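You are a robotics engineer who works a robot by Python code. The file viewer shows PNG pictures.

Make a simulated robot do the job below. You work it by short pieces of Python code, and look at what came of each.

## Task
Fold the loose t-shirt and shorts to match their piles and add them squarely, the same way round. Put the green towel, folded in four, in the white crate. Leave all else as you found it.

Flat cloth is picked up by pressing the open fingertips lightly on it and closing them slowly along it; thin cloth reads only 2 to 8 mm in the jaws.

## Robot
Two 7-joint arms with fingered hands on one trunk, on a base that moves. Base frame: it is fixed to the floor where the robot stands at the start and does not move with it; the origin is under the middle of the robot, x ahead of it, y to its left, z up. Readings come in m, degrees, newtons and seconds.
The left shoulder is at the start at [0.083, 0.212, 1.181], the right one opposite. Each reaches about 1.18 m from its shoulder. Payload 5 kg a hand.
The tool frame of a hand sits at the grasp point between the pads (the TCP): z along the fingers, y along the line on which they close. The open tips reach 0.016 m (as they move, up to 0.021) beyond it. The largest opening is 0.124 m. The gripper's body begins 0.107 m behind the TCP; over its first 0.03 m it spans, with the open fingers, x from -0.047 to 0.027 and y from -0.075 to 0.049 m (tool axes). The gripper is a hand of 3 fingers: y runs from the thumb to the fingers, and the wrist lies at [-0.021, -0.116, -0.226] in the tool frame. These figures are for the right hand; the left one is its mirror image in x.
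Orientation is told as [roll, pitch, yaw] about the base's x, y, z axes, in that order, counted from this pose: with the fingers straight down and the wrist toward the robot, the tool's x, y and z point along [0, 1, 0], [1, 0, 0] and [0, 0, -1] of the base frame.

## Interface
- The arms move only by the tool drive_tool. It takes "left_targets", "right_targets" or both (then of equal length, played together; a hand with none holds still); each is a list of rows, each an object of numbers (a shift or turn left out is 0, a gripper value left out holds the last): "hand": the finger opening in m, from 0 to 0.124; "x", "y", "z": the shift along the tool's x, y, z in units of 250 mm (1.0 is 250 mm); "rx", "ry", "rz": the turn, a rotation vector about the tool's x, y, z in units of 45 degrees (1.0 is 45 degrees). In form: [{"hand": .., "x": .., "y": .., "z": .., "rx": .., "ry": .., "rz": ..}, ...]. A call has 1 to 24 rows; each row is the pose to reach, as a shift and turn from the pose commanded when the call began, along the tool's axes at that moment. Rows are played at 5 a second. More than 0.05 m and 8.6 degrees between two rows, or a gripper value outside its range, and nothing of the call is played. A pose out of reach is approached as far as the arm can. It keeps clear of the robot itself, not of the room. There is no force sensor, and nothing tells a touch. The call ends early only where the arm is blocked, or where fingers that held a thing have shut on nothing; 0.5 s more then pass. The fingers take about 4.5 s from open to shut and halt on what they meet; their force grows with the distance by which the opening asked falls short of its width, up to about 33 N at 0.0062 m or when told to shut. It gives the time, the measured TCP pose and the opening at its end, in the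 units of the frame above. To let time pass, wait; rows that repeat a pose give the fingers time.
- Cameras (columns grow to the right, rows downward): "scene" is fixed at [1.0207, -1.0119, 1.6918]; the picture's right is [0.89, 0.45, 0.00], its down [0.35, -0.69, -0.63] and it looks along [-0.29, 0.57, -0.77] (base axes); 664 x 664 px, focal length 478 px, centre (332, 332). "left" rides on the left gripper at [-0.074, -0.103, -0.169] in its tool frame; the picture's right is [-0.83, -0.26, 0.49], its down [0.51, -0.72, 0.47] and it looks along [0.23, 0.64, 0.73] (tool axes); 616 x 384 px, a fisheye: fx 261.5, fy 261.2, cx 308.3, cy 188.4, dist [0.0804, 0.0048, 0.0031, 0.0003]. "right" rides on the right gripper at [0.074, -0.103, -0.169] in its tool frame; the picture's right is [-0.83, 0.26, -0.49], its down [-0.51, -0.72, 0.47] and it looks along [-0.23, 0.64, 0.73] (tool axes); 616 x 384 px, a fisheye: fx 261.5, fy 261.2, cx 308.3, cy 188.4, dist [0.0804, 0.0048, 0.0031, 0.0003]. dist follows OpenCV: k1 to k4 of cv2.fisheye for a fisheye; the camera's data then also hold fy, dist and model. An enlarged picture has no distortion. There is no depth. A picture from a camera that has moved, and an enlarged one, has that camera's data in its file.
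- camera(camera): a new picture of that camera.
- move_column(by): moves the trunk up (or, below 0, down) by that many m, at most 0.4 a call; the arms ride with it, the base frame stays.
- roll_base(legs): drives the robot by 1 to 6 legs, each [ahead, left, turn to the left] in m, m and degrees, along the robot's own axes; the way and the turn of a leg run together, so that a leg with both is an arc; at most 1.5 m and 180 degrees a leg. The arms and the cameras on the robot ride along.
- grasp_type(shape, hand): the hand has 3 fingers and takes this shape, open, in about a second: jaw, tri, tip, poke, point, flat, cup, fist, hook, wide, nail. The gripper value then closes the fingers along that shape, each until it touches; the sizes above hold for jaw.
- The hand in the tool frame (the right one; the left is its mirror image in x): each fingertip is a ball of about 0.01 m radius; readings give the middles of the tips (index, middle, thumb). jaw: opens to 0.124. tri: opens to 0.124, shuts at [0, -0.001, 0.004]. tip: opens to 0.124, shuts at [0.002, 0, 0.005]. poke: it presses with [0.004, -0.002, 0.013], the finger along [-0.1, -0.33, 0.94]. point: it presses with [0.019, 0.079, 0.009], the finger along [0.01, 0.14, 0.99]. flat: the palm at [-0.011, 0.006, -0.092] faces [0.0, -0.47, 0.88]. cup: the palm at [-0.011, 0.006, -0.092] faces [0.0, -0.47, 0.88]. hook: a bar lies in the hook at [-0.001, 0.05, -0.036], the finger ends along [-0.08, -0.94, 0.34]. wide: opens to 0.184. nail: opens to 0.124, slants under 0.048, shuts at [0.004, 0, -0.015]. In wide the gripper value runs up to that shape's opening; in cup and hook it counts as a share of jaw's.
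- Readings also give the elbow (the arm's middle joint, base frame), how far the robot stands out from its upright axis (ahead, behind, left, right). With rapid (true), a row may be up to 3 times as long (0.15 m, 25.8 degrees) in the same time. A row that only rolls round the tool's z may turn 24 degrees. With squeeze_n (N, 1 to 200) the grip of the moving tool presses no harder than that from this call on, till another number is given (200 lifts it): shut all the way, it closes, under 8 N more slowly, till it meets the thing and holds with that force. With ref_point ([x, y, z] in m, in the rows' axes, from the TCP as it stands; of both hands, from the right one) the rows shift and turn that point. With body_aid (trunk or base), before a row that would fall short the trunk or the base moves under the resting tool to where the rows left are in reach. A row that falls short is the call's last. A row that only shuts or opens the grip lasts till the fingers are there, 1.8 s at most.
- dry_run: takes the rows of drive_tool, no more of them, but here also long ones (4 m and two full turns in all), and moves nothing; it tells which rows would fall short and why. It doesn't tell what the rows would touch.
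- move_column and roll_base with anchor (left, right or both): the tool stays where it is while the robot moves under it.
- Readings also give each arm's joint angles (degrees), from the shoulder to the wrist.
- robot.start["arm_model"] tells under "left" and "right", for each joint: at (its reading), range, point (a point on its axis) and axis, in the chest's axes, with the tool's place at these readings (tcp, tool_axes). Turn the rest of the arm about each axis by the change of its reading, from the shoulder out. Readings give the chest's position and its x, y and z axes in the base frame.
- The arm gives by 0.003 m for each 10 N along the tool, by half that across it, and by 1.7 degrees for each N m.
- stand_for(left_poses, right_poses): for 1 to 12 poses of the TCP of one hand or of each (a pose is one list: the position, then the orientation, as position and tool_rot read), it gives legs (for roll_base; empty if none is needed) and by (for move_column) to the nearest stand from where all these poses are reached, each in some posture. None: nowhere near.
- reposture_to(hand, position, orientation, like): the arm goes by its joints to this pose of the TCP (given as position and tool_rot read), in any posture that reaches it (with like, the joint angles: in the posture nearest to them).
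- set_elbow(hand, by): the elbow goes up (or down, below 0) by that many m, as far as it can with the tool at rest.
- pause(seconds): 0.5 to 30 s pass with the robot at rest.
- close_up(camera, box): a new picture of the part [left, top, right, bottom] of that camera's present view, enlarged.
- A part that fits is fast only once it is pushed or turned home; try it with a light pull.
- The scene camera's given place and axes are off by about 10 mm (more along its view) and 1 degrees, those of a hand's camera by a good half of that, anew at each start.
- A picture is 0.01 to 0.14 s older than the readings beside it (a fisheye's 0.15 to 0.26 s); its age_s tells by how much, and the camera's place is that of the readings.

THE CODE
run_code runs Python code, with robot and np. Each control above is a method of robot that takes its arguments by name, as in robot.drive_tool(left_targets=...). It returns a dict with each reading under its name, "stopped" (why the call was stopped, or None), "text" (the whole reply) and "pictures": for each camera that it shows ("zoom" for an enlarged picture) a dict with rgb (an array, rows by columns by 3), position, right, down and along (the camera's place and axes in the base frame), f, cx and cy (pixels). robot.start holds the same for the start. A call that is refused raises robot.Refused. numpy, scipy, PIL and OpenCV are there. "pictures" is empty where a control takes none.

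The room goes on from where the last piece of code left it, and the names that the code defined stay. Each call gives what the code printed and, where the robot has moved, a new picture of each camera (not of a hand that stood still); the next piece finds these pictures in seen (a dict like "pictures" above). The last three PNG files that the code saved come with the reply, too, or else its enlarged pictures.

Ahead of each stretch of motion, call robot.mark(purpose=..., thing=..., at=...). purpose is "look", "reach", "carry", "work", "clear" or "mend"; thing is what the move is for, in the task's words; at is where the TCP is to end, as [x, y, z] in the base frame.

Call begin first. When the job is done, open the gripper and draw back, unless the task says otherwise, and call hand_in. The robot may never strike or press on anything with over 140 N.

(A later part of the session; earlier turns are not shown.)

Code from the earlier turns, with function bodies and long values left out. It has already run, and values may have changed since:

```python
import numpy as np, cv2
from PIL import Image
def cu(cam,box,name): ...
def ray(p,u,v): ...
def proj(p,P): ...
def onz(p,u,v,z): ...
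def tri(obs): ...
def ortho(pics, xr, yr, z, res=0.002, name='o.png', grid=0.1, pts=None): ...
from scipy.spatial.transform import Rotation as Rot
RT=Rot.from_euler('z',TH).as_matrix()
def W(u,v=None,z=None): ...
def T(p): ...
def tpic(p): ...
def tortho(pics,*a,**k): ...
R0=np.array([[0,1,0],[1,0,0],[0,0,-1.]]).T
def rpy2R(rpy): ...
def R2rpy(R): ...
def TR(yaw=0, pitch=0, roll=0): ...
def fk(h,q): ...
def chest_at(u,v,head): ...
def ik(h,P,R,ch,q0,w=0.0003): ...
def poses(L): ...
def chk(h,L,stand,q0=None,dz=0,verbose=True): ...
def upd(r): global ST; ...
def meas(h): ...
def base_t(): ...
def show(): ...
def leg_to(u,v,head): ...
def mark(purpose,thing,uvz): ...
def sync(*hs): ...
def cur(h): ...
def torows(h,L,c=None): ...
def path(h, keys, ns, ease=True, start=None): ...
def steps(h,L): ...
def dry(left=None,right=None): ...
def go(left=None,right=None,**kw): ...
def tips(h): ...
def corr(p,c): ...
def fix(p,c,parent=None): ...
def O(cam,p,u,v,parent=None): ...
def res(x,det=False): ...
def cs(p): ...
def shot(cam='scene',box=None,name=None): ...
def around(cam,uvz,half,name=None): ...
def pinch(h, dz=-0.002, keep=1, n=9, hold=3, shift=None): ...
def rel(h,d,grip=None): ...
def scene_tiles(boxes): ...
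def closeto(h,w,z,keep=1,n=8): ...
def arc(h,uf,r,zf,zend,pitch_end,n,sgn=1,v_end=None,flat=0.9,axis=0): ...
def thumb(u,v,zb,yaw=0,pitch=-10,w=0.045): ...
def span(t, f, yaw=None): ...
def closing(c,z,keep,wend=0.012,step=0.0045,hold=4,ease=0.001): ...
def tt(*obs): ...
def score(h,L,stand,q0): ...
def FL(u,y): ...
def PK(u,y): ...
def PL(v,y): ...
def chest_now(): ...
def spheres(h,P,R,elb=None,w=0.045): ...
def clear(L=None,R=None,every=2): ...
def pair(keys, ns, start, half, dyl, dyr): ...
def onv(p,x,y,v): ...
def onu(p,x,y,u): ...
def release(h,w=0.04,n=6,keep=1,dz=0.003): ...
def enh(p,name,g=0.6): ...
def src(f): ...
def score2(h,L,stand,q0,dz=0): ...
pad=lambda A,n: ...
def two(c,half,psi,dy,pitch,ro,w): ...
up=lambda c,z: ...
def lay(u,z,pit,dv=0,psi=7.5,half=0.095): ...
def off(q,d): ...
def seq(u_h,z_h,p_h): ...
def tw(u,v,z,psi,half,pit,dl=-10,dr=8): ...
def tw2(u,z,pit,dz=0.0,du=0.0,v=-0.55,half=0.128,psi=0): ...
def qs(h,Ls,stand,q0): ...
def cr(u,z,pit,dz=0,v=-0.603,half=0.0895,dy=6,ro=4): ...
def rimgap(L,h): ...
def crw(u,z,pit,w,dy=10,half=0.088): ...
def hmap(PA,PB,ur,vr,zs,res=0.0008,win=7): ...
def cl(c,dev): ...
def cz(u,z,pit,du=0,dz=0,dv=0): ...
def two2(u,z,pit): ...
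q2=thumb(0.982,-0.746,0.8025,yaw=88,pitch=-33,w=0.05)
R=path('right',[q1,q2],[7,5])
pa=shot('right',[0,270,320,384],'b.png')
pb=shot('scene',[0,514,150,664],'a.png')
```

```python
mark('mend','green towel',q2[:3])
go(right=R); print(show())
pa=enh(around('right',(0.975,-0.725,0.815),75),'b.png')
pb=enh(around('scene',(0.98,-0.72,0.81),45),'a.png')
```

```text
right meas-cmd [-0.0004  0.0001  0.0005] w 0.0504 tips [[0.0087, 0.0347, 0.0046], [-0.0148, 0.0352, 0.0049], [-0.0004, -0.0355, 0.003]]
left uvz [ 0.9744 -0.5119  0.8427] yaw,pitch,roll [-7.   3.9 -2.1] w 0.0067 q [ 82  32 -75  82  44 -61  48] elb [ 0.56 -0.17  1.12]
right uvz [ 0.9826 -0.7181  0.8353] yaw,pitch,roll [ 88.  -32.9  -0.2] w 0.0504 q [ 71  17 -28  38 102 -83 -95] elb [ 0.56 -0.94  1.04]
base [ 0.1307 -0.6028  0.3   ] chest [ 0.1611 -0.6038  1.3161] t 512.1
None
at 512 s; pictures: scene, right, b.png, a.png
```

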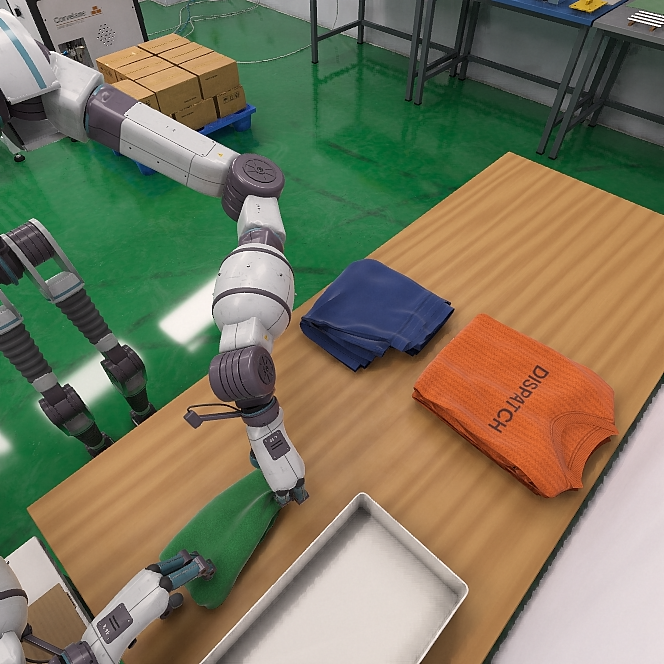

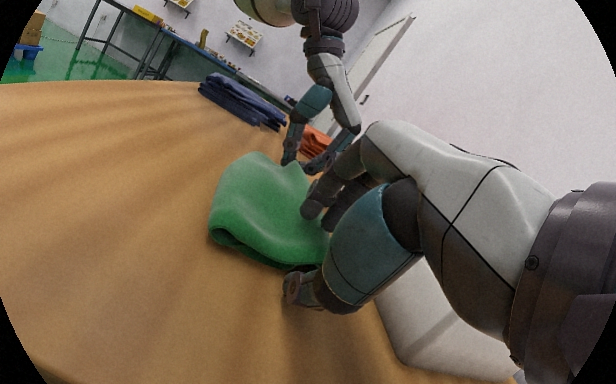

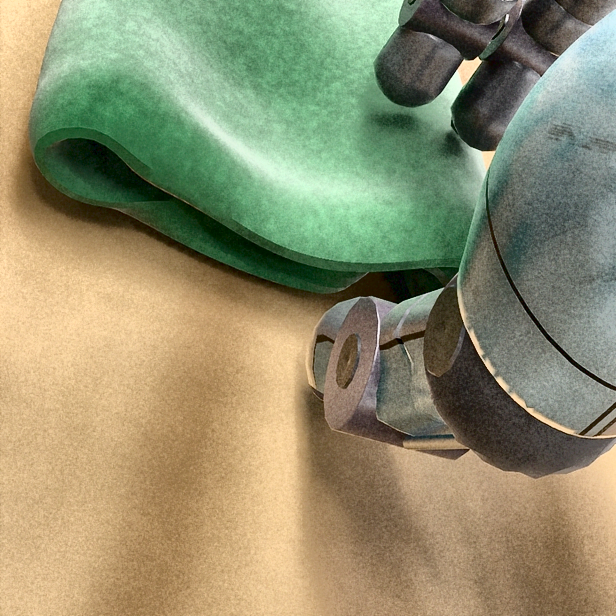

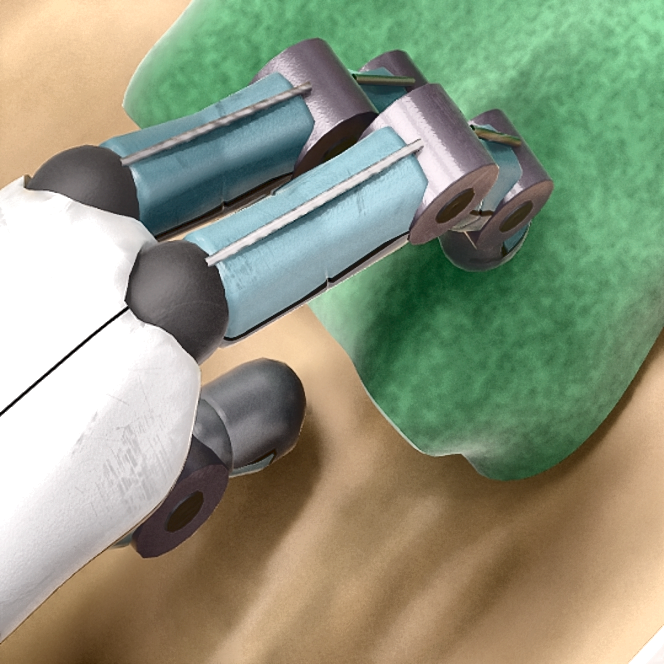

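```python
print('tips',[T(t).round(4) for t in tips('right')])
for z in (0.802,0.808): print('lower corner',[T(onz(pa,x,y,z)).round(3) for x,y in ((355,283),(335,292),(250,272),(150,215),(400,298),(420,290))])
# top roll edge: intersect right-camera rays with the scene-camera outline
edgeS=[(125,105),(310,305),(350,355),(362,385),(415,450),(460,455),(480,478),(530,478)]
for z in (0.81,0.82,0.83):
    print(z,'scene',[T(onz(pb,x,y,z)).round(3)[:2] for x,y in edgeS])
    print(z,'right',[T(onz(pa,x,y,z)).round(3)[:2] for x,y in ((80,135),(160,185),(240,235),(310,262),(370,268),(440,263))])
print('thumb seen',tt((pa,340,345),(pb,272,398)))
```

```text
tips [array([ 0.975 , -0.6861,  0.8503]), array([ 0.9985, -0.6864,  0.8503]), array([ 0.982 , -0.7462,  0.8135])]
lower corner [array([ 0.993, -0.7  ,  0.802]), array([ 0.987, -0.708,  0.802]), array([ 0.964, -0.715,  0.802]), array([ 0.938, -0.713,  0.802]), array([ 1.007, -0.697,  0.802]), array([ 1.014, -0.689,  0.802])]
lower corner [array([ 0.989, -0.71 ,  0.808]), array([ 0.983, -0.717,  0.808]), array([ 0.961, -0.724,  0.808]), array([ 0.936, -0.721,  0.808]), array([ 1.002, -0.707,  0.808]), array([ 1.009, -0.699,  0.808])]
0.81 scene [array([ 0.903, -0.726]), array([ 0.97 , -0.721]), array([ 0.985, -0.721]), array([ 0.992, -0.723]), array([ 1.012, -0.722]), array([ 1.02 , -0.716]), array([ 1.027, -0.715]), array([ 1.035, -0.708])]
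0.81 right [array([ 0.915, -0.709]), array([ 0.936, -0.713]), array([ 0.956, -0.716]), array([ 0.975, -0.713]), array([ 0.992, -0.704]), array([ 1.016, -0.686])]
0.82 scene [array([ 0.908, -0.725]), array([ 0.974, -0.721]), array([ 0.989, -0.72 ]), array([ 0.996, -0.722]), array([ 1.015, -0.722]), array([ 1.023, -0.715]), array([ 1.029, -0.715]), array([ 1.037, -0.708])]
0.82 right [array([ 0.914, -0.725]), array([ 0.933, -0.728]), array([ 0.952, -0.732]), array([ 0.969, -0.729]), array([ 0.984, -0.72 ]), array([ 1.006, -0.704])]
0.83 scene [array([ 0.912, -0.725]), array([ 0.977, -0.72 ]), array([ 0.992, -0.72 ]), array([ 0.999, -0.722]), array([ 1.017, -0.721]), array([ 1.025, -0.715]), array([ 1.032, -0.715]), array([ 1.04 , -0.707])]
0.83 right [array([ 0.913, -0.741]), array([ 0.93 , -0.744]), array([ 0.947, -0.747]), array([ 0.962, -0.745]), array([ 0.977, -0.737]), array([ 0.996, -0.722])]
thumb seen (array([ 0.9809, -0.7382,  0.8118]), [0.0005, 0.0005])
at 512 s; pictures: none, as the robot has not moved
```

```python
pb=enh(around('scene',(1.0,-0.53,0.815),36),'a.png')
pl=enh(around('left',(1.0,-0.54,0.815),55),'c.png')
pr=enh(around('right',(0.96,-0.52,0.83),50),'b.png')
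```

```text
at 512 s; pictures: a.png, c.png, b.png
```

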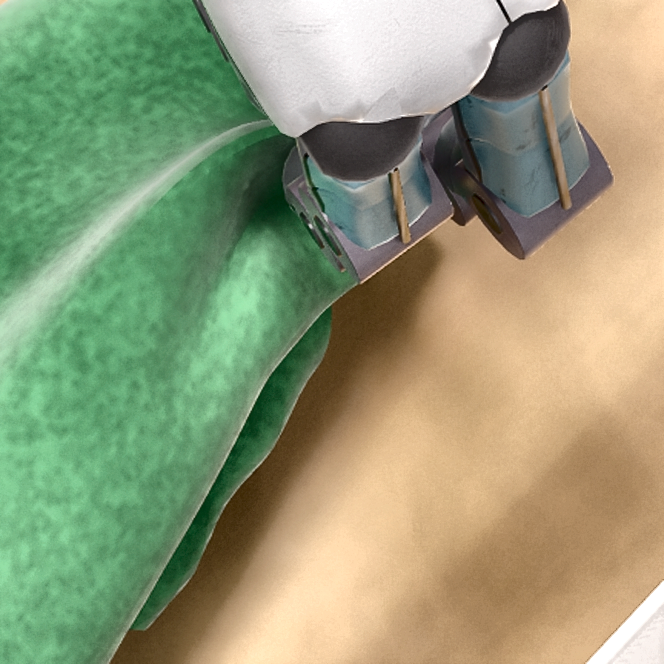

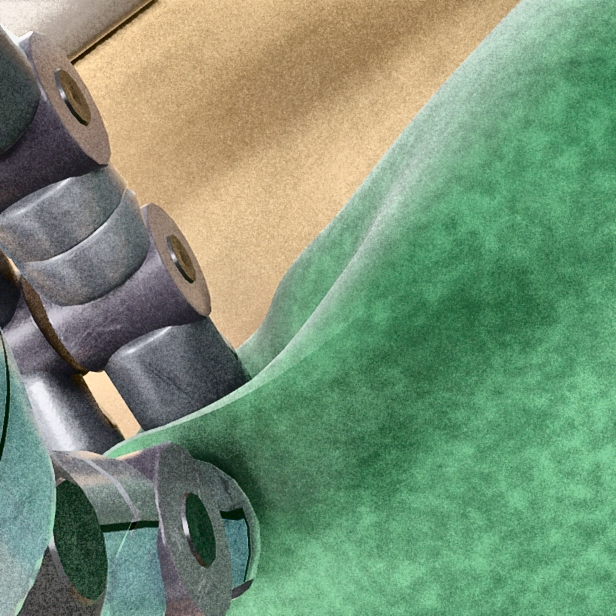

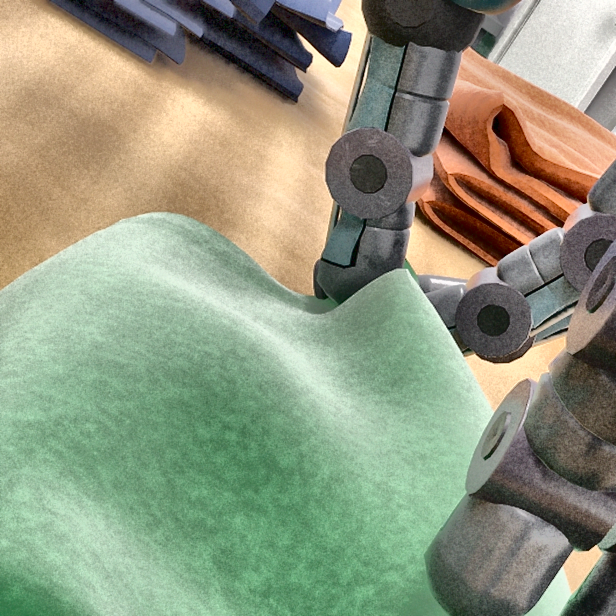

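```python
k1=thumb(0.999,-0.738,0.8025,yaw=90,pitch=-34,w=0.05)
k2=thumb(0.999,-0.715,0.8035,yaw=90,pitch=-35,w=0.044)
R=path('right',[k1,k2],[3,4]); print(steps('right',R))
mark('mend','green towel',k2[:3])
go(right=R); print(show())
pa=enh(around('right',(0.985,-0.715,0.82),75),'b.png')
pb=enh(around('scene',(0.99,-0.71,0.81),45),'a.png')
```

```text
(np.float64(0.008258358611222991), np.float64(1.0495929489485945))
right meas-cmd [-0.0005  0.0004  0.0002] w 0.0445 tips [[0.0079, 0.0303, 0.0053], [-0.0148, 0.0323, 0.0047], [0.0001, -0.0338, 0.0037]]
left uvz [ 0.9746 -0.5117  0.8426] yaw,pitch,roll [-7.   4.  -2.1] w 0.0067 q [ 82  32 -75  82  44 -61  48] elb [ 0.56 -0.17  1.12]
right uvz [ 0.9985 -0.6899  0.8352] yaw,pitch,roll [ 89.8 -35.1   0. ] w 0.0445 q [  77   12  -28   24  102  -86 -102] elb [ 0.59 -0.9   1.08]
base [ 0.1307 -0.6028  0.3   ] chest [ 0.1613 -0.6037  1.316 ] t 513.9
None
at 514 s; pictures: scene, right, b.png, a.png
```

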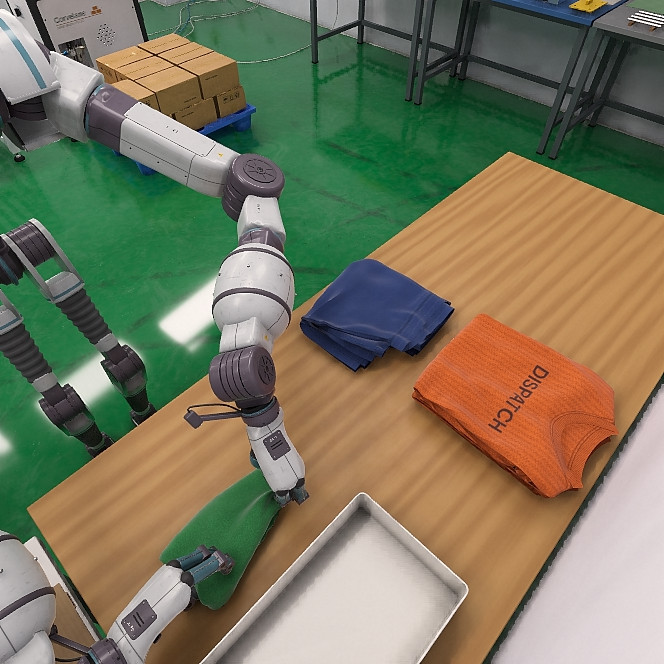

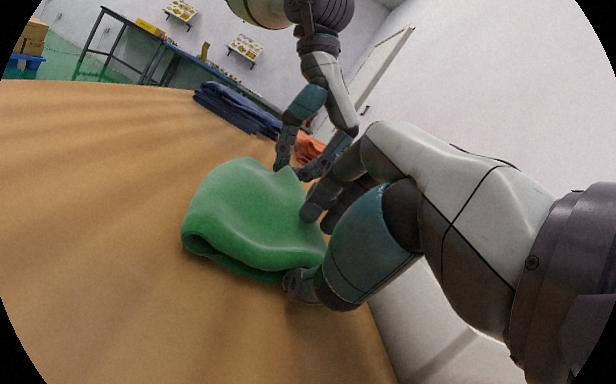

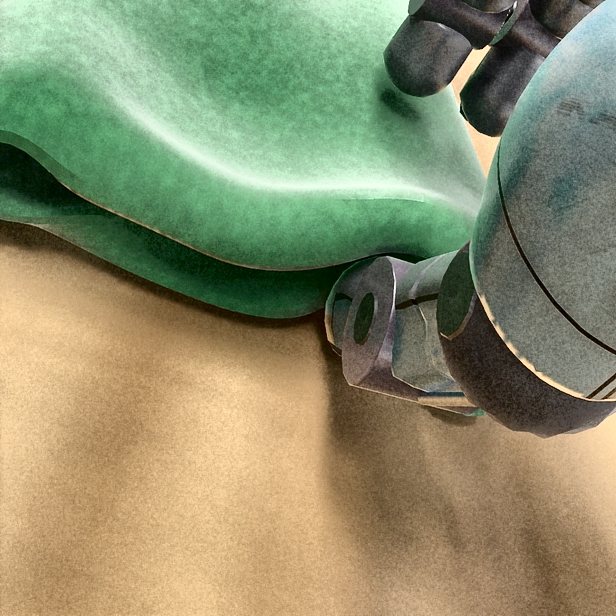

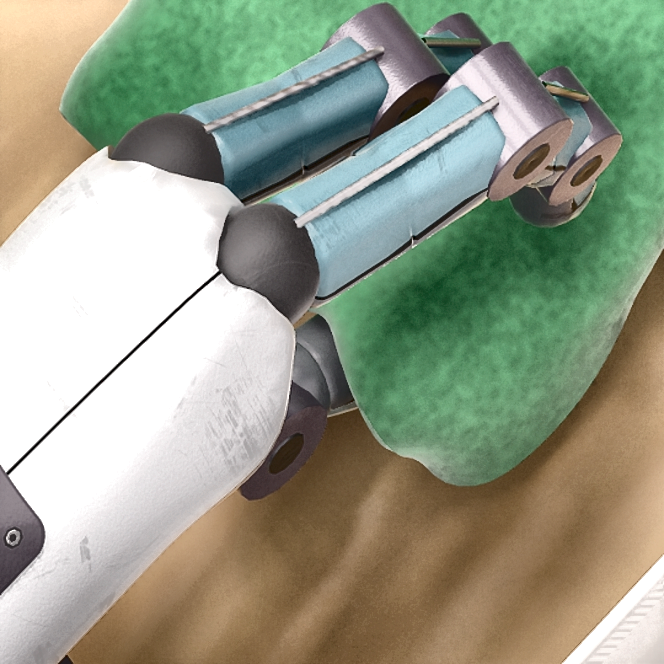

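```python
print([j['range'] for j in robot.start['arm_model']['right']['joints']] if 'joints' in robot.start['arm_model']['right'] else robot.start['arm_model']['right'].keys())
R=[]
for i,w in enumerate((0.039,0.034,0.029,0.024,0.019,0.014,0.009)):
    s=(i+1)/7
    R.append(thumb(0.999,-0.715+0.008*min(1,2*s),0.8035+0.012*s,yaw=90,pitch=-35,w=w))
q=np.array(R[-1]); q[6]=0
R=np.array(R+[q]*3)
go(right=R,squeeze_n=13); print(show())
pa=enh(around('right',(0.985,-0.705,0.825),75),'b.png')
```

```text
dict_keys(['at', 'range', 'point', 'axis', 'slides', 'tcp', 'tool_axes'])
right meas-cmd [-0.0007 -0.0002  0.0004] w 0.0107 tips [[0.0074, 0.0129, 0.0037], [-0.0155, 0.0127, 0.0038], [0.0015, -0.0121, 0.0018]]
left uvz [ 0.9746 -0.5117  0.8425] yaw,pitch,roll [-7.   4.  -2.1] w 0.0067 q [ 82  32 -75  82  44 -61  48] elb [ 0.56 -0.17  1.12]
right uvz [ 0.9983 -0.6969  0.8374] yaw,pitch,roll [ 89.8 -35.1   0. ] w 0.0107 q [  77   12  -27   24  102  -87 -102] elb [ 0.59 -0.9   1.08]
base [ 0.1307 -0.6028  0.3   ] chest [ 0.1613 -0.6035  1.316 ] t 517.2
None
at 517 s; pictures: scene, right, b.png
```

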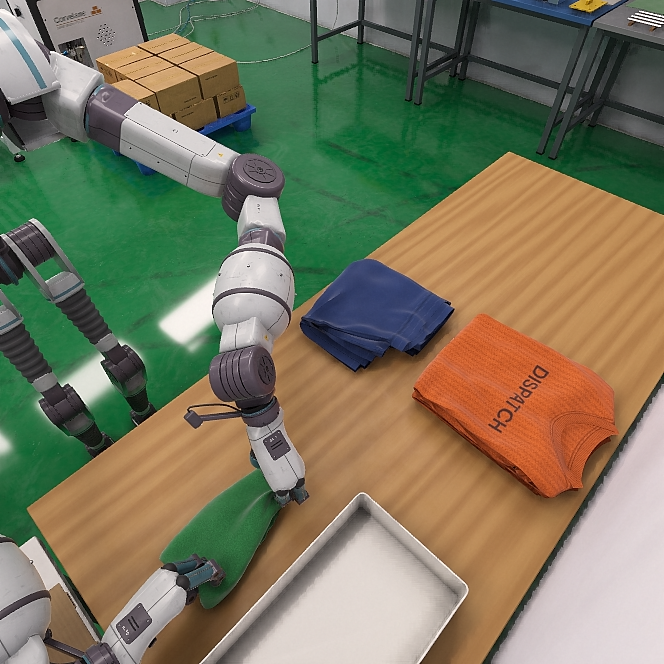

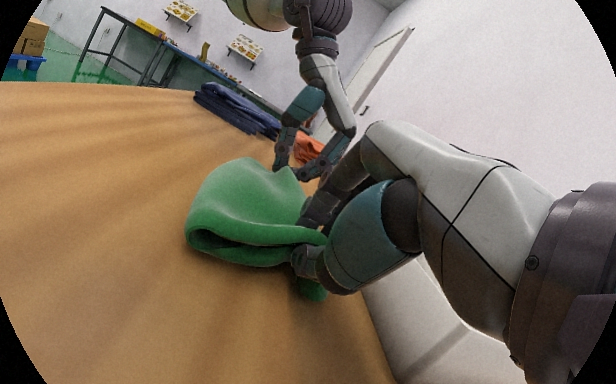

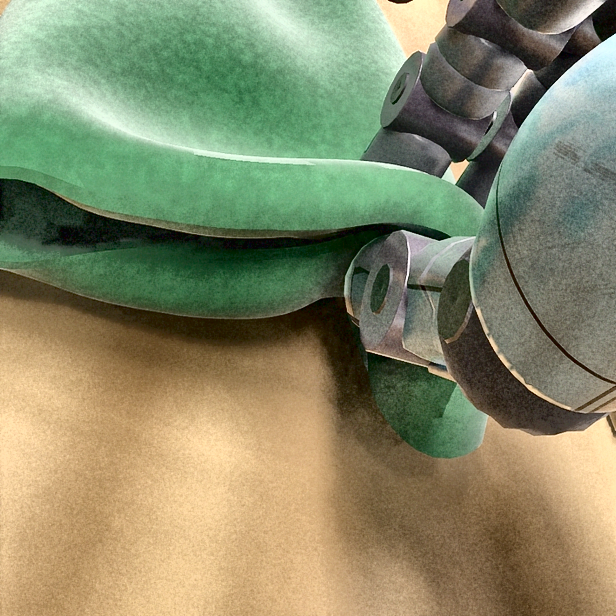

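```python
print(robot.start['arm_model']['right']['range'])
def rotv(q,ang):
    # turn pose q about the table's v axis (positive: top leans toward the robot)
    Rm=RT.T@TR(*q[3:6]); Rn=Rot.from_euler('y',-ang,degrees=True).as_matrix()@Rm
    e=Rot.from_matrix(Rn@R0.T).as_euler('xyz',degrees=True); return np.r_[q[:3],e[::-1],q[6]]
cR=cur('right'); cL=cur('left')
for a in (0,20,40,60): print(a,rotv(cR,a).round(1))
r1=rotv(np.r_[0.985,-0.70,0.868,cR[3:]],12); r2=rotv(np.r_[0.945,-0.703,0.905,cR[3:]],30)
l1=(0.962,-0.507,0.868,-7,-2,-2,0); l2=(0.935,-0.503,0.895,-7,-10,-2,0)
R=path('right',[r1,r2],[4,5]); L=path('left',[l1,l2],[4,5]); print(steps('right',R),steps('left',L)); dry(L,R); clear(L,R)
```

```text
[[-66.0, 170.0], [-23.0, 147.0], [-147.0, 147.0], [2.0, 144.0], [-164.0, 164.0], [-115.0, 115.0], [-172.0, 172.0]]
0 [  1.   -0.7   0.8  90.  -35.    0.    0. ]
20 [  1.   -0.7   0.8 103.5 -32.6 -24.    0. ]
40 [  1.   -0.7   0.8 114.2 -26.1 -45.7   0. ]
60 [  1.   -0.7   0.8 121.2 -16.7 -64.7   0. ]
(np.float64(0.014230567527326864), np.float64(4.6861446875875075)) (np.float64(0.010088653572138858), np.float64(2.107723150357994))
every row is in reach
left fingertips at the last pose, as now bent (base frame): [[0.757, -0.765, 0.893], [0.766, -0.743, 0.893], [0.74, -0.749, 0.892]]
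right fingertips at the last pose, as now bent (base frame): [[0.696, -0.931, 0.905], [0.715, -0.937, 0.917], [0.701, -0.955, 0.898]]
gap (np.float64(0.107), 0, 3, 2) max u (np.float64(1.076), 'right', 0, 7) lowest body (np.float64(0.838), 'right', 0, 4)
at 517 s; pictures: scene
```

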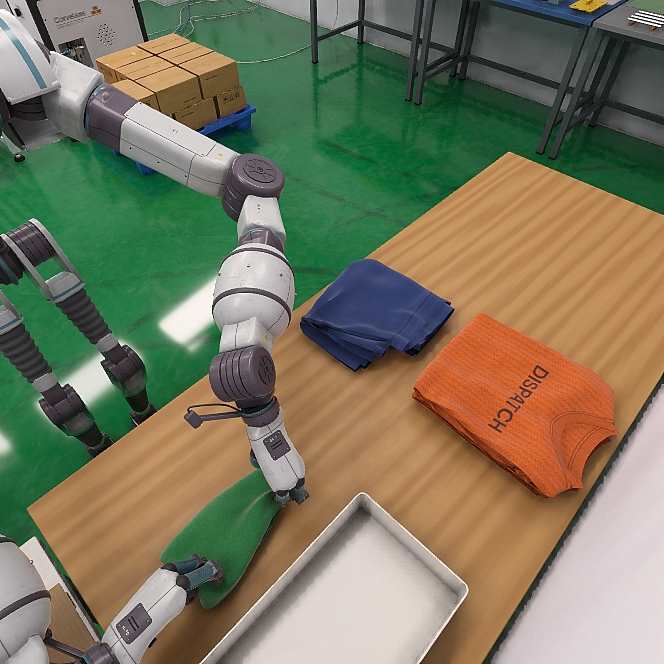

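```python
mark('mend','green towel',r2[:3])
go(L,R); print(show())
pb=enh(around('scene',(0.96,-0.61,0.84),80),'a.png')
pa=enh(around('right',(0.96,-0.66,0.84),110),'b.png')
```

```text
left meas-cmd [-0.0007 -0.0013  0.    ] w 0.0069 tips [[-0.0086, 0.0129, 0.0046], [0.0147, 0.0107, 0.0044], [-0.0014, -0.0091, 0.0017]]
right meas-cmd [-0.001   0.0007  0.    ] w 0.0088 tips [[0.0084, 0.0128, 0.0046], [-0.0166, 0.0131, 0.005], [0.0015, -0.0121, 0.0018]]
left uvz [ 0.9343 -0.5043  0.895 ] yaw,pitch,roll [-7.1 -9.8 -2. ] w 0.0069 q [ 79  40 -74 100  28 -60  61] elb [ 0.51 -0.11  1.11]
right uvz [ 0.944  -0.7023  0.905 ] yaw,pitch,roll [109.2 -29.9 -35.1] w 0.0088 q [  56   25  -23   72  104  -72 -105] elb [ 0.47 -1.    0.97]
base [ 0.1307 -0.6028  0.3   ] chest [ 0.1622 -0.6036  1.3156] t 519.6
None
at 520 s; pictures: scene, right, left, a.png, b.png
```

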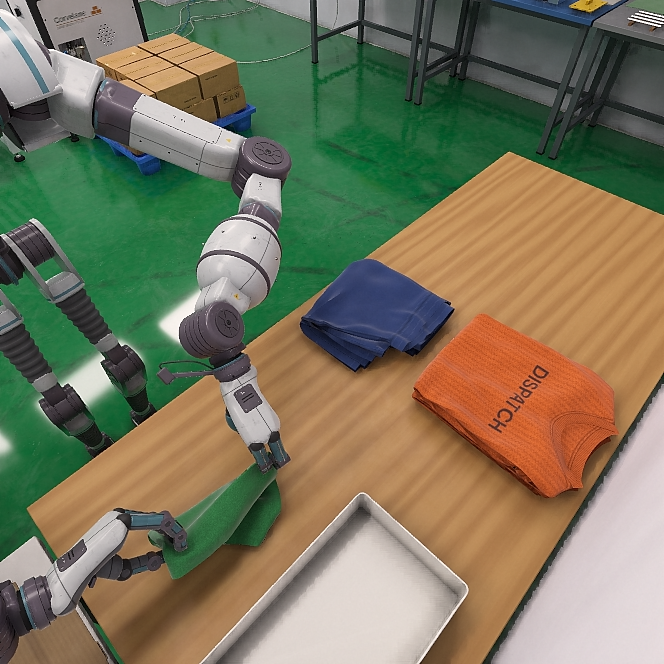

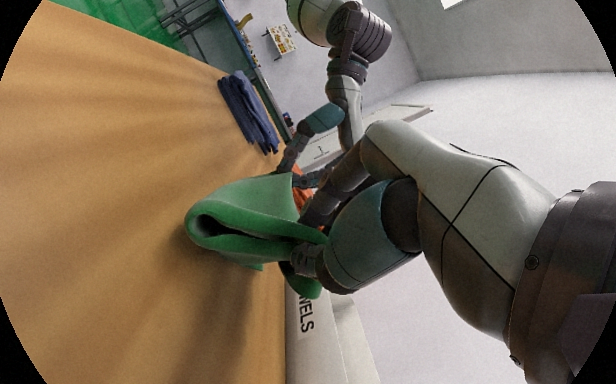

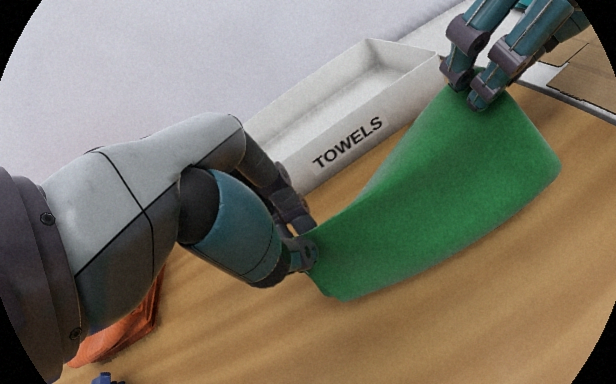

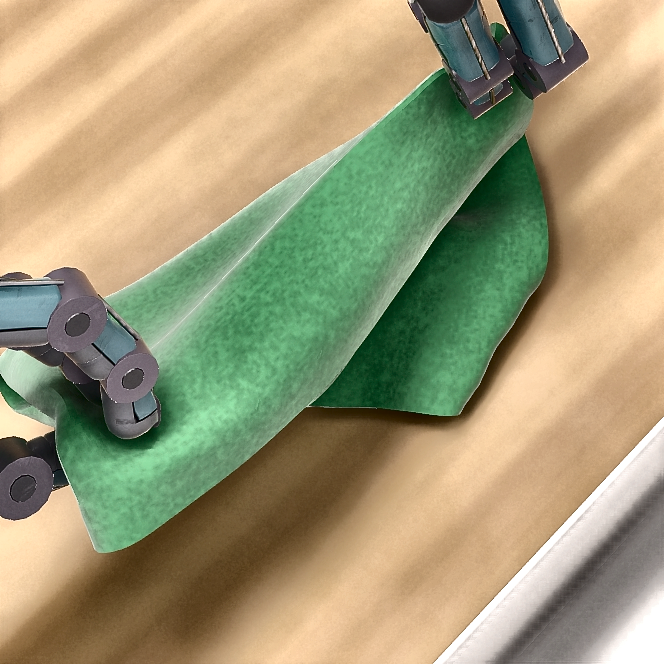

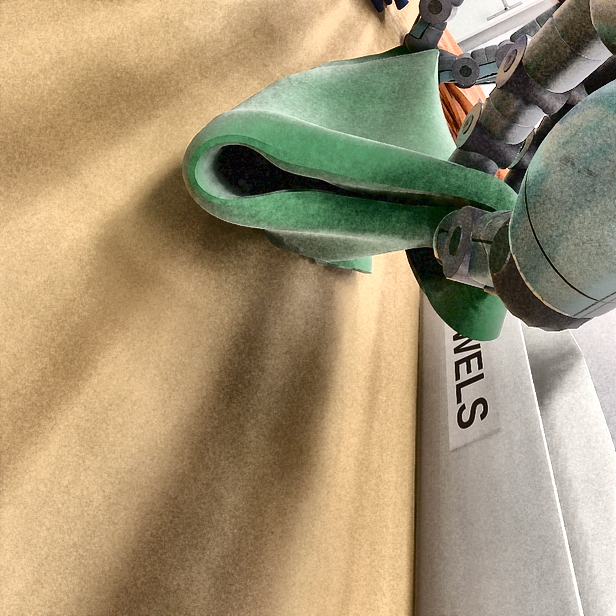

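```python
pa=enh(shot('right',[260,205,350,305]),'b.png')
pb=enh(around('scene',(0.945,-0.705,0.89),36),'a.png')
pl=enh(around('left',(0.945,-0.70,0.89),50),'c.png')
```

```text
at 520 s; pictures: b.png, a.png, c.png
```

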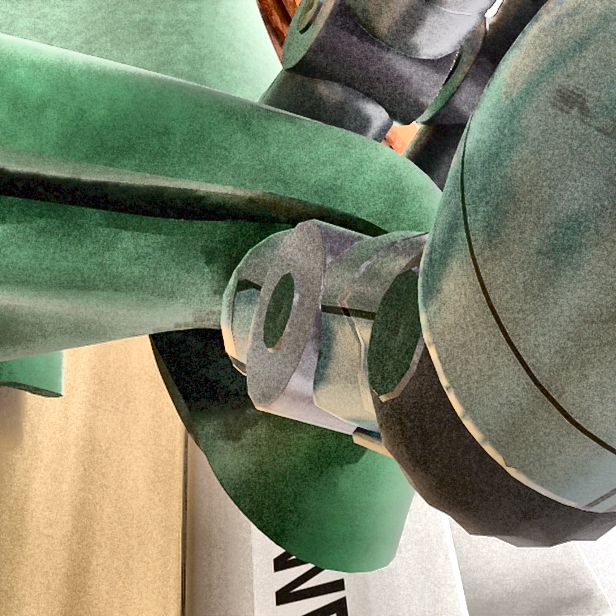

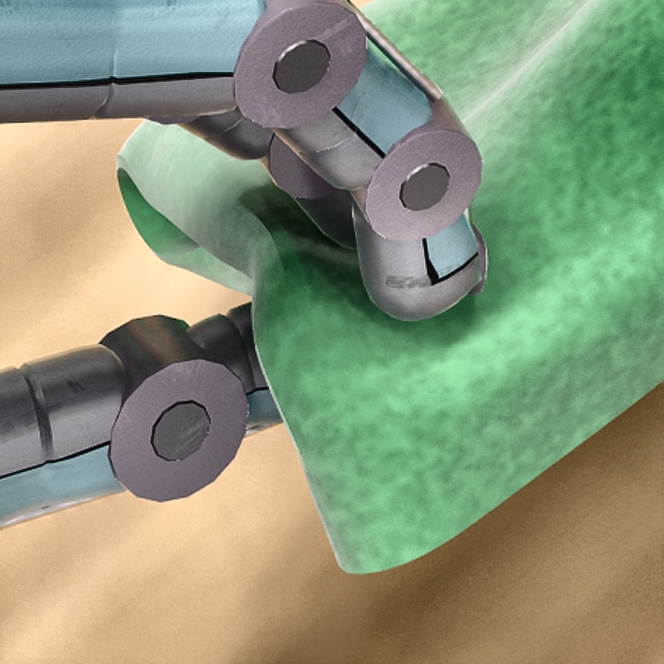

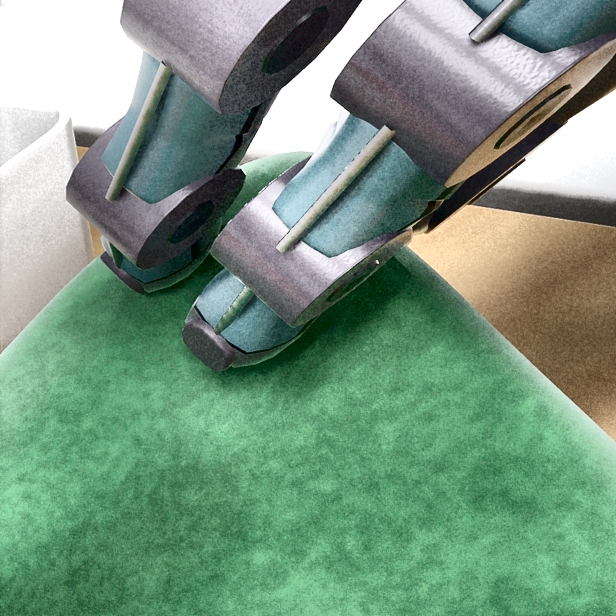

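```python
pb=enh(around('scene',(0.985,-0.57,0.81),42),'a.png')
pa=enh(shot('right',[205,225,285,290]),'b.png')
pl=enh(shot('left',[270,150,450,320]),'c.png')
```

```text
at 520 s; pictures: a.png, b.png, c.png
```

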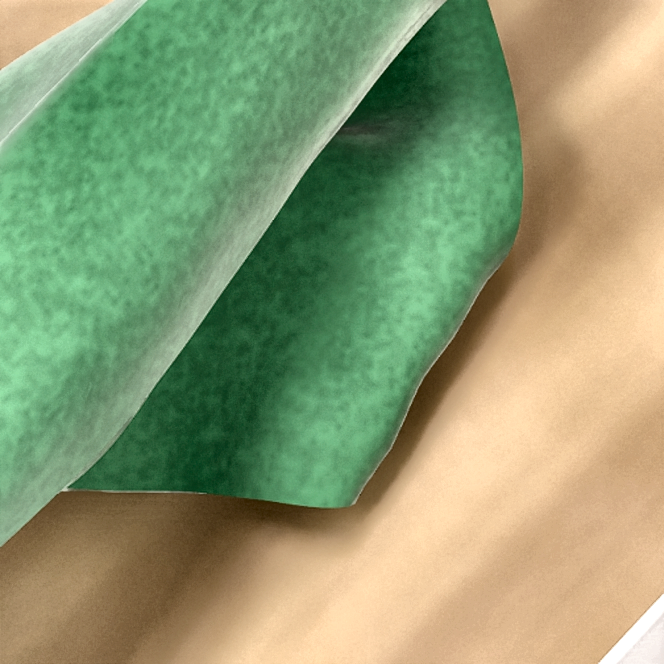

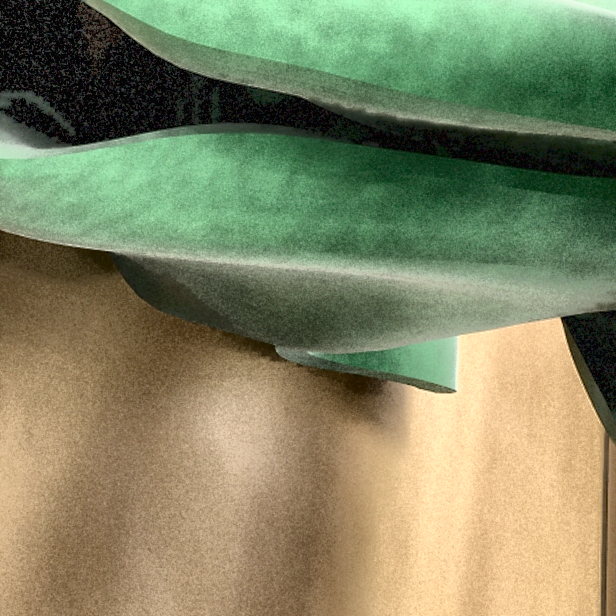

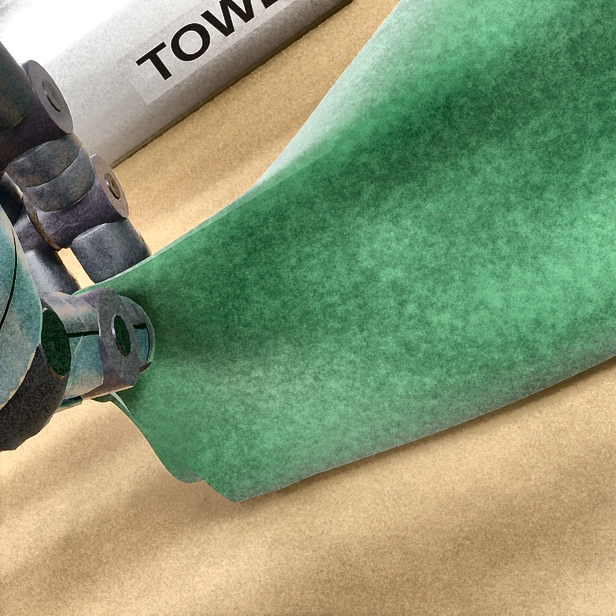

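```python
pa=enh(shot('right',[170,170,350,320]),'b.png')
pb=enh(around('scene',(0.95,-0.70,0.87),50),'a.png')
def mk(p,pts,name):
    im=np.array(Image.open(name).convert('RGB')).copy()
    for i,x in enumerate(pts):
        c=proj(p,W(*x)); cv2.circle(im,(int(c[0]),int(c[1])),4,(255,0,0),-1); cv2.putText(im,str(i),(int(c[0])+5,int(c[1])),0,0.5,(255,0,0),1)
    Image.fromarray(im).save(name)
print([T(t).round(3) for t in tips('right')])
```

```text
[array([ 0.935, -0.689,  0.904]), array([ 0.957, -0.689,  0.916]), array([ 0.947, -0.711,  0.897])]
at 520 s; pictures: b.png, a.png
```

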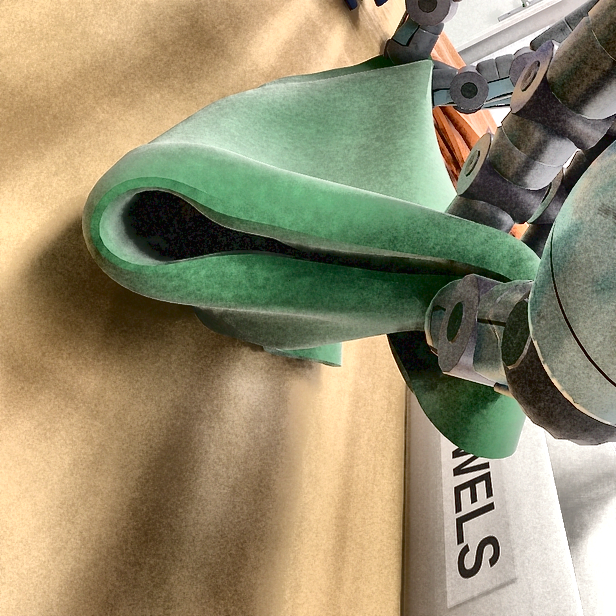

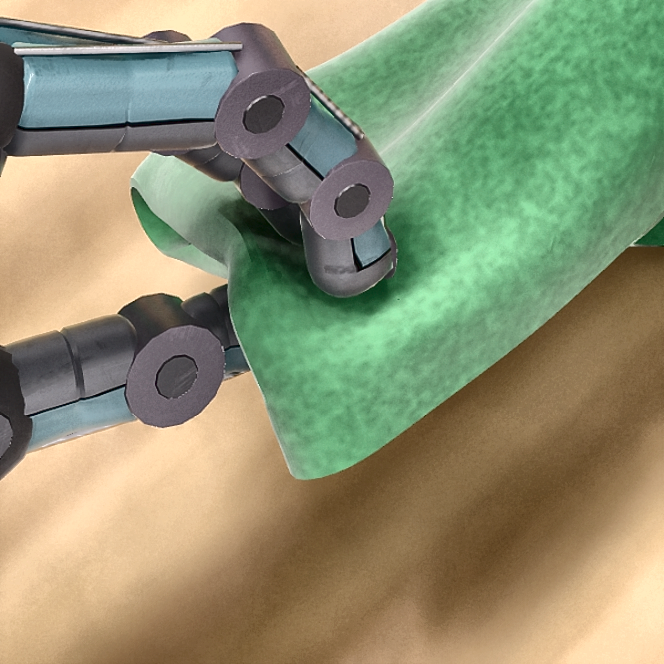

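```python
print('M2',tt((pa,515,452),(pb,295,476)), tt((pa,500,458),(pb,305,479)))
print('eye',tt((pa,103,222),(pb,132,190)))
print('roll at grip',tt((pa,470,268),(pb,228,285)))
```

```text
M2 (array([ 0.9791, -0.7236,  0.8978]), [0.0008, 0.0008]) (array([ 0.9797, -0.7226,  0.8934]), [0.0008, 0.0008])
eye (array([ 0.8756, -0.7179,  0.844 ]), [0.0029, 0.0029])
roll at grip (array([ 0.9353, -0.7096,  0.9077]), [0.0022, 0.0022])
at 520 s; pictures: none, as the robot has not moved
```

```python
cR=cur('right'); cL=cur('left')
r1=rotv(np.r_[0.952,-0.700,0.878,cR[3:]],-14)
R=path('right',[r1],[4]); L=path('left',[off(cL,(0.006,-0.02,-0.012))],[4])
o=r1.copy(); o[6]=0.016
R=np.r_[R,[o,o]]; L=np.r_[L,[L[-1]]*2]
mark('mend','green towel',r1[:3])
go(L,R); print(show())
pa=enh(shot('right',[170,170,350,320]),'b.png')
pb=enh(around('scene',(0.95,-0.70,0.87),50),'a.png')
```

```text
left meas-cmd [-0.0009 -0.0007  0.0002] w 0.0069 tips [[-0.0086, 0.0129, 0.0046], [0.0147, 0.0107, 0.0044], [-0.0014, -0.0091, 0.0017]]
right meas-cmd [-0.0005 -0.0005  0.0006] w 0.0168 tips [[0.0087, 0.017, 0.0048], [-0.016, 0.0179, 0.0053], [-0.0003, -0.019, 0.0039]]
left uvz [ 0.9401 -0.5237  0.8832] yaw,pitch,roll [-7.  -9.8 -2. ] w 0.0069 q [ 78  38 -74  98  26 -60  61] elb [ 0.52 -0.13  1.11]
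right uvz [ 0.9515 -0.7005  0.8786] yaw,pitch,roll [100.7 -33.5 -19.1] w 0.0168 q [ 61  23 -26  62 105 -77 -97] elb [ 0.5  -0.99  0.99]
base [ 0.1307 -0.6028  0.3   ] chest [ 0.1618 -0.6036  1.3156] t 521.7
None
at 522 s; pictures: scene, right, left, b.png, a.png
```

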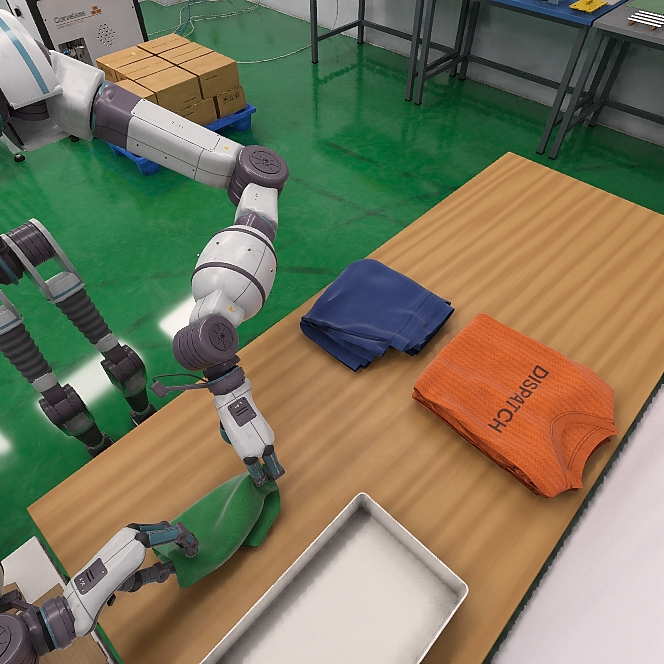

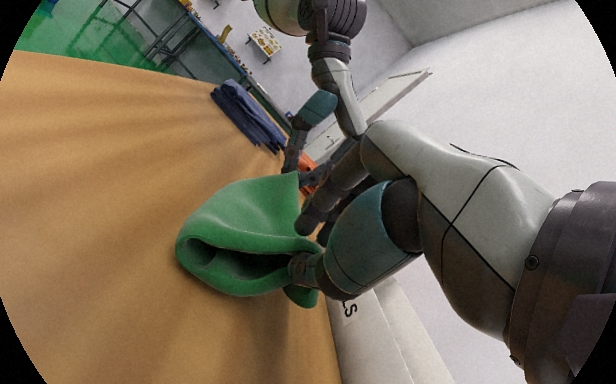

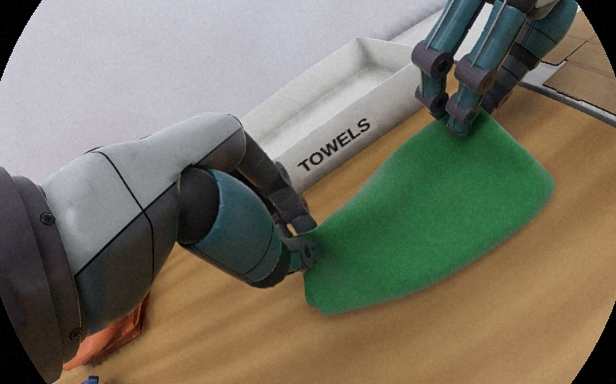

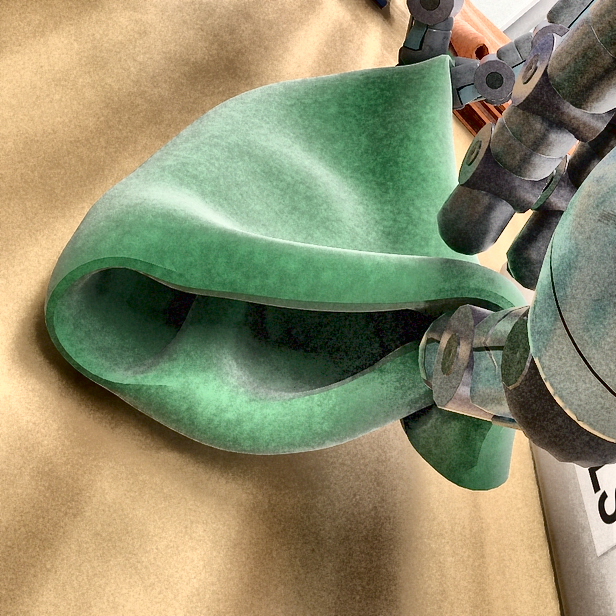

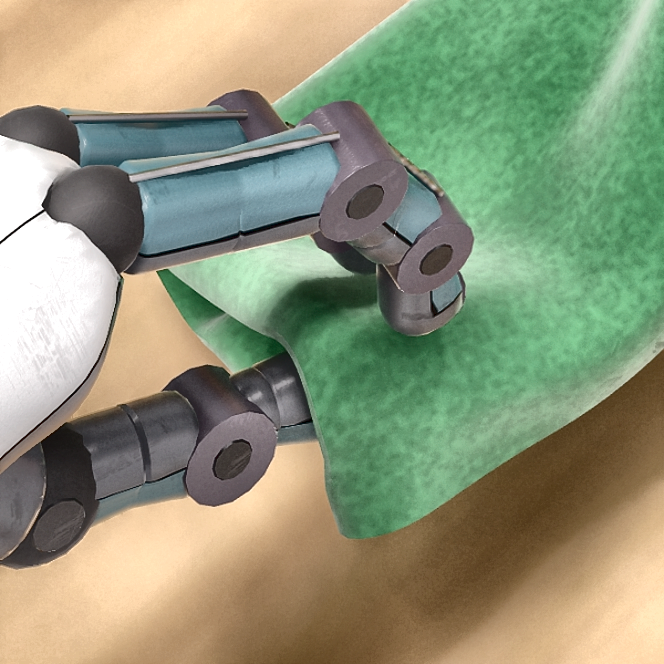

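```python
R=path('right',[rel('right',(0.008,0.003,0.02))],[4])
go(right=R); print(show())
pa=enh(shot('right',[190,180,350,320]),'b.png')
```

```text
right meas-cmd [-0.0005 -0.0002  0.0003] w 0.0176 tips [[0.0078, 0.0175, 0.0047], [-0.016, 0.0179, 0.0053], [-0.0003, -0.019, 0.0039]]
left uvz [ 0.9402 -0.5237  0.8831] yaw,pitch,roll [-7.  -9.8 -2. ] w 0.0069 q [ 78  38 -74  98  26 -60  61] elb [ 0.52 -0.13  1.11]
right uvz [ 0.9595 -0.6972  0.8983] yaw,pitch,roll [100.7 -33.5 -19.1] w 0.0176 q [ 63  23 -26  62 104 -77 -96] elb [ 0.51 -0.98  1.  ]
base [ 0.1307 -0.6028  0.3   ] chest [ 0.1619 -0.6036  1.3156] t 522.8
None
at 523 s; pictures: scene, right, b.png
```

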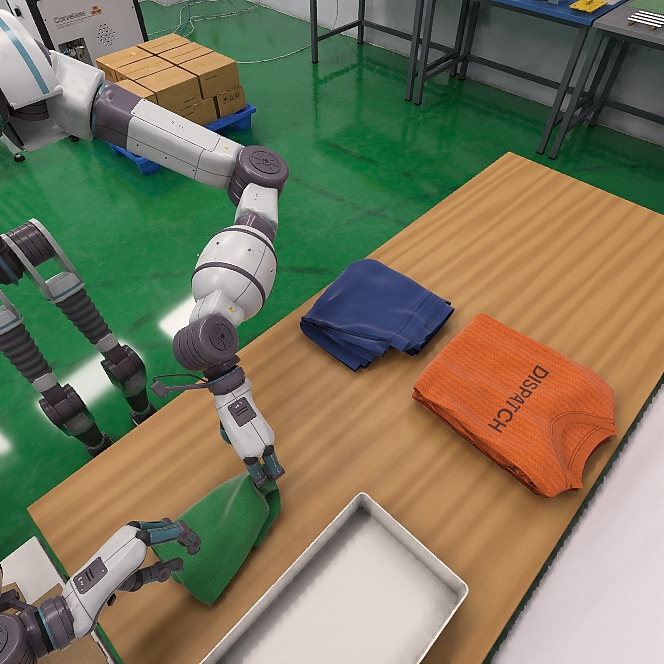

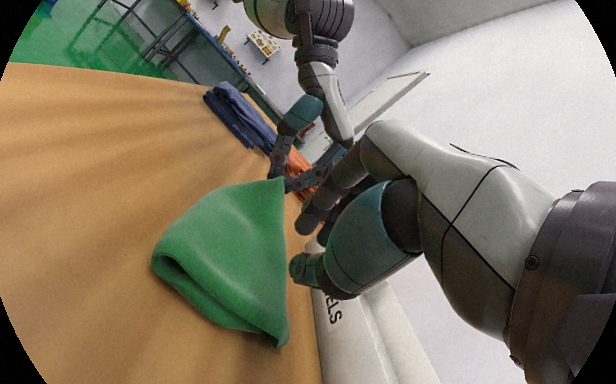

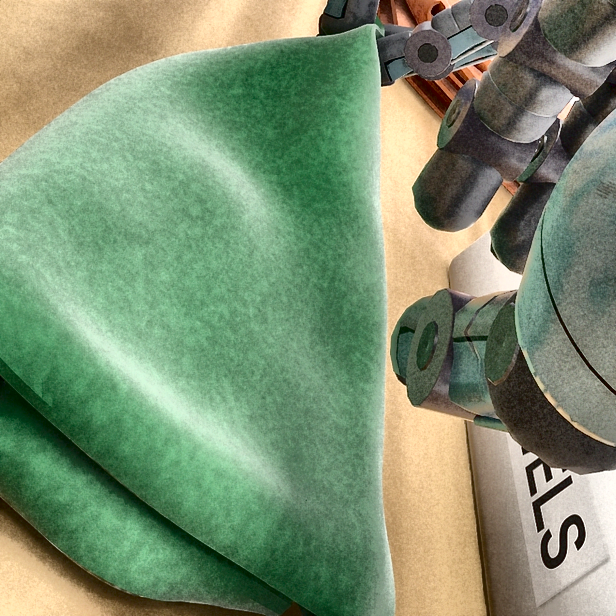

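```python
pa=enh(shot('right',[150,225,310,365]),'b.png')
pb=enh(around('scene',(0.985,-0.68,0.81),50),'a.png')
pl=enh(around('left',(0.985,-0.68,0.81),70),'c.png')
```

```text
at 523 s; pictures: b.png, a.png, c.png
```

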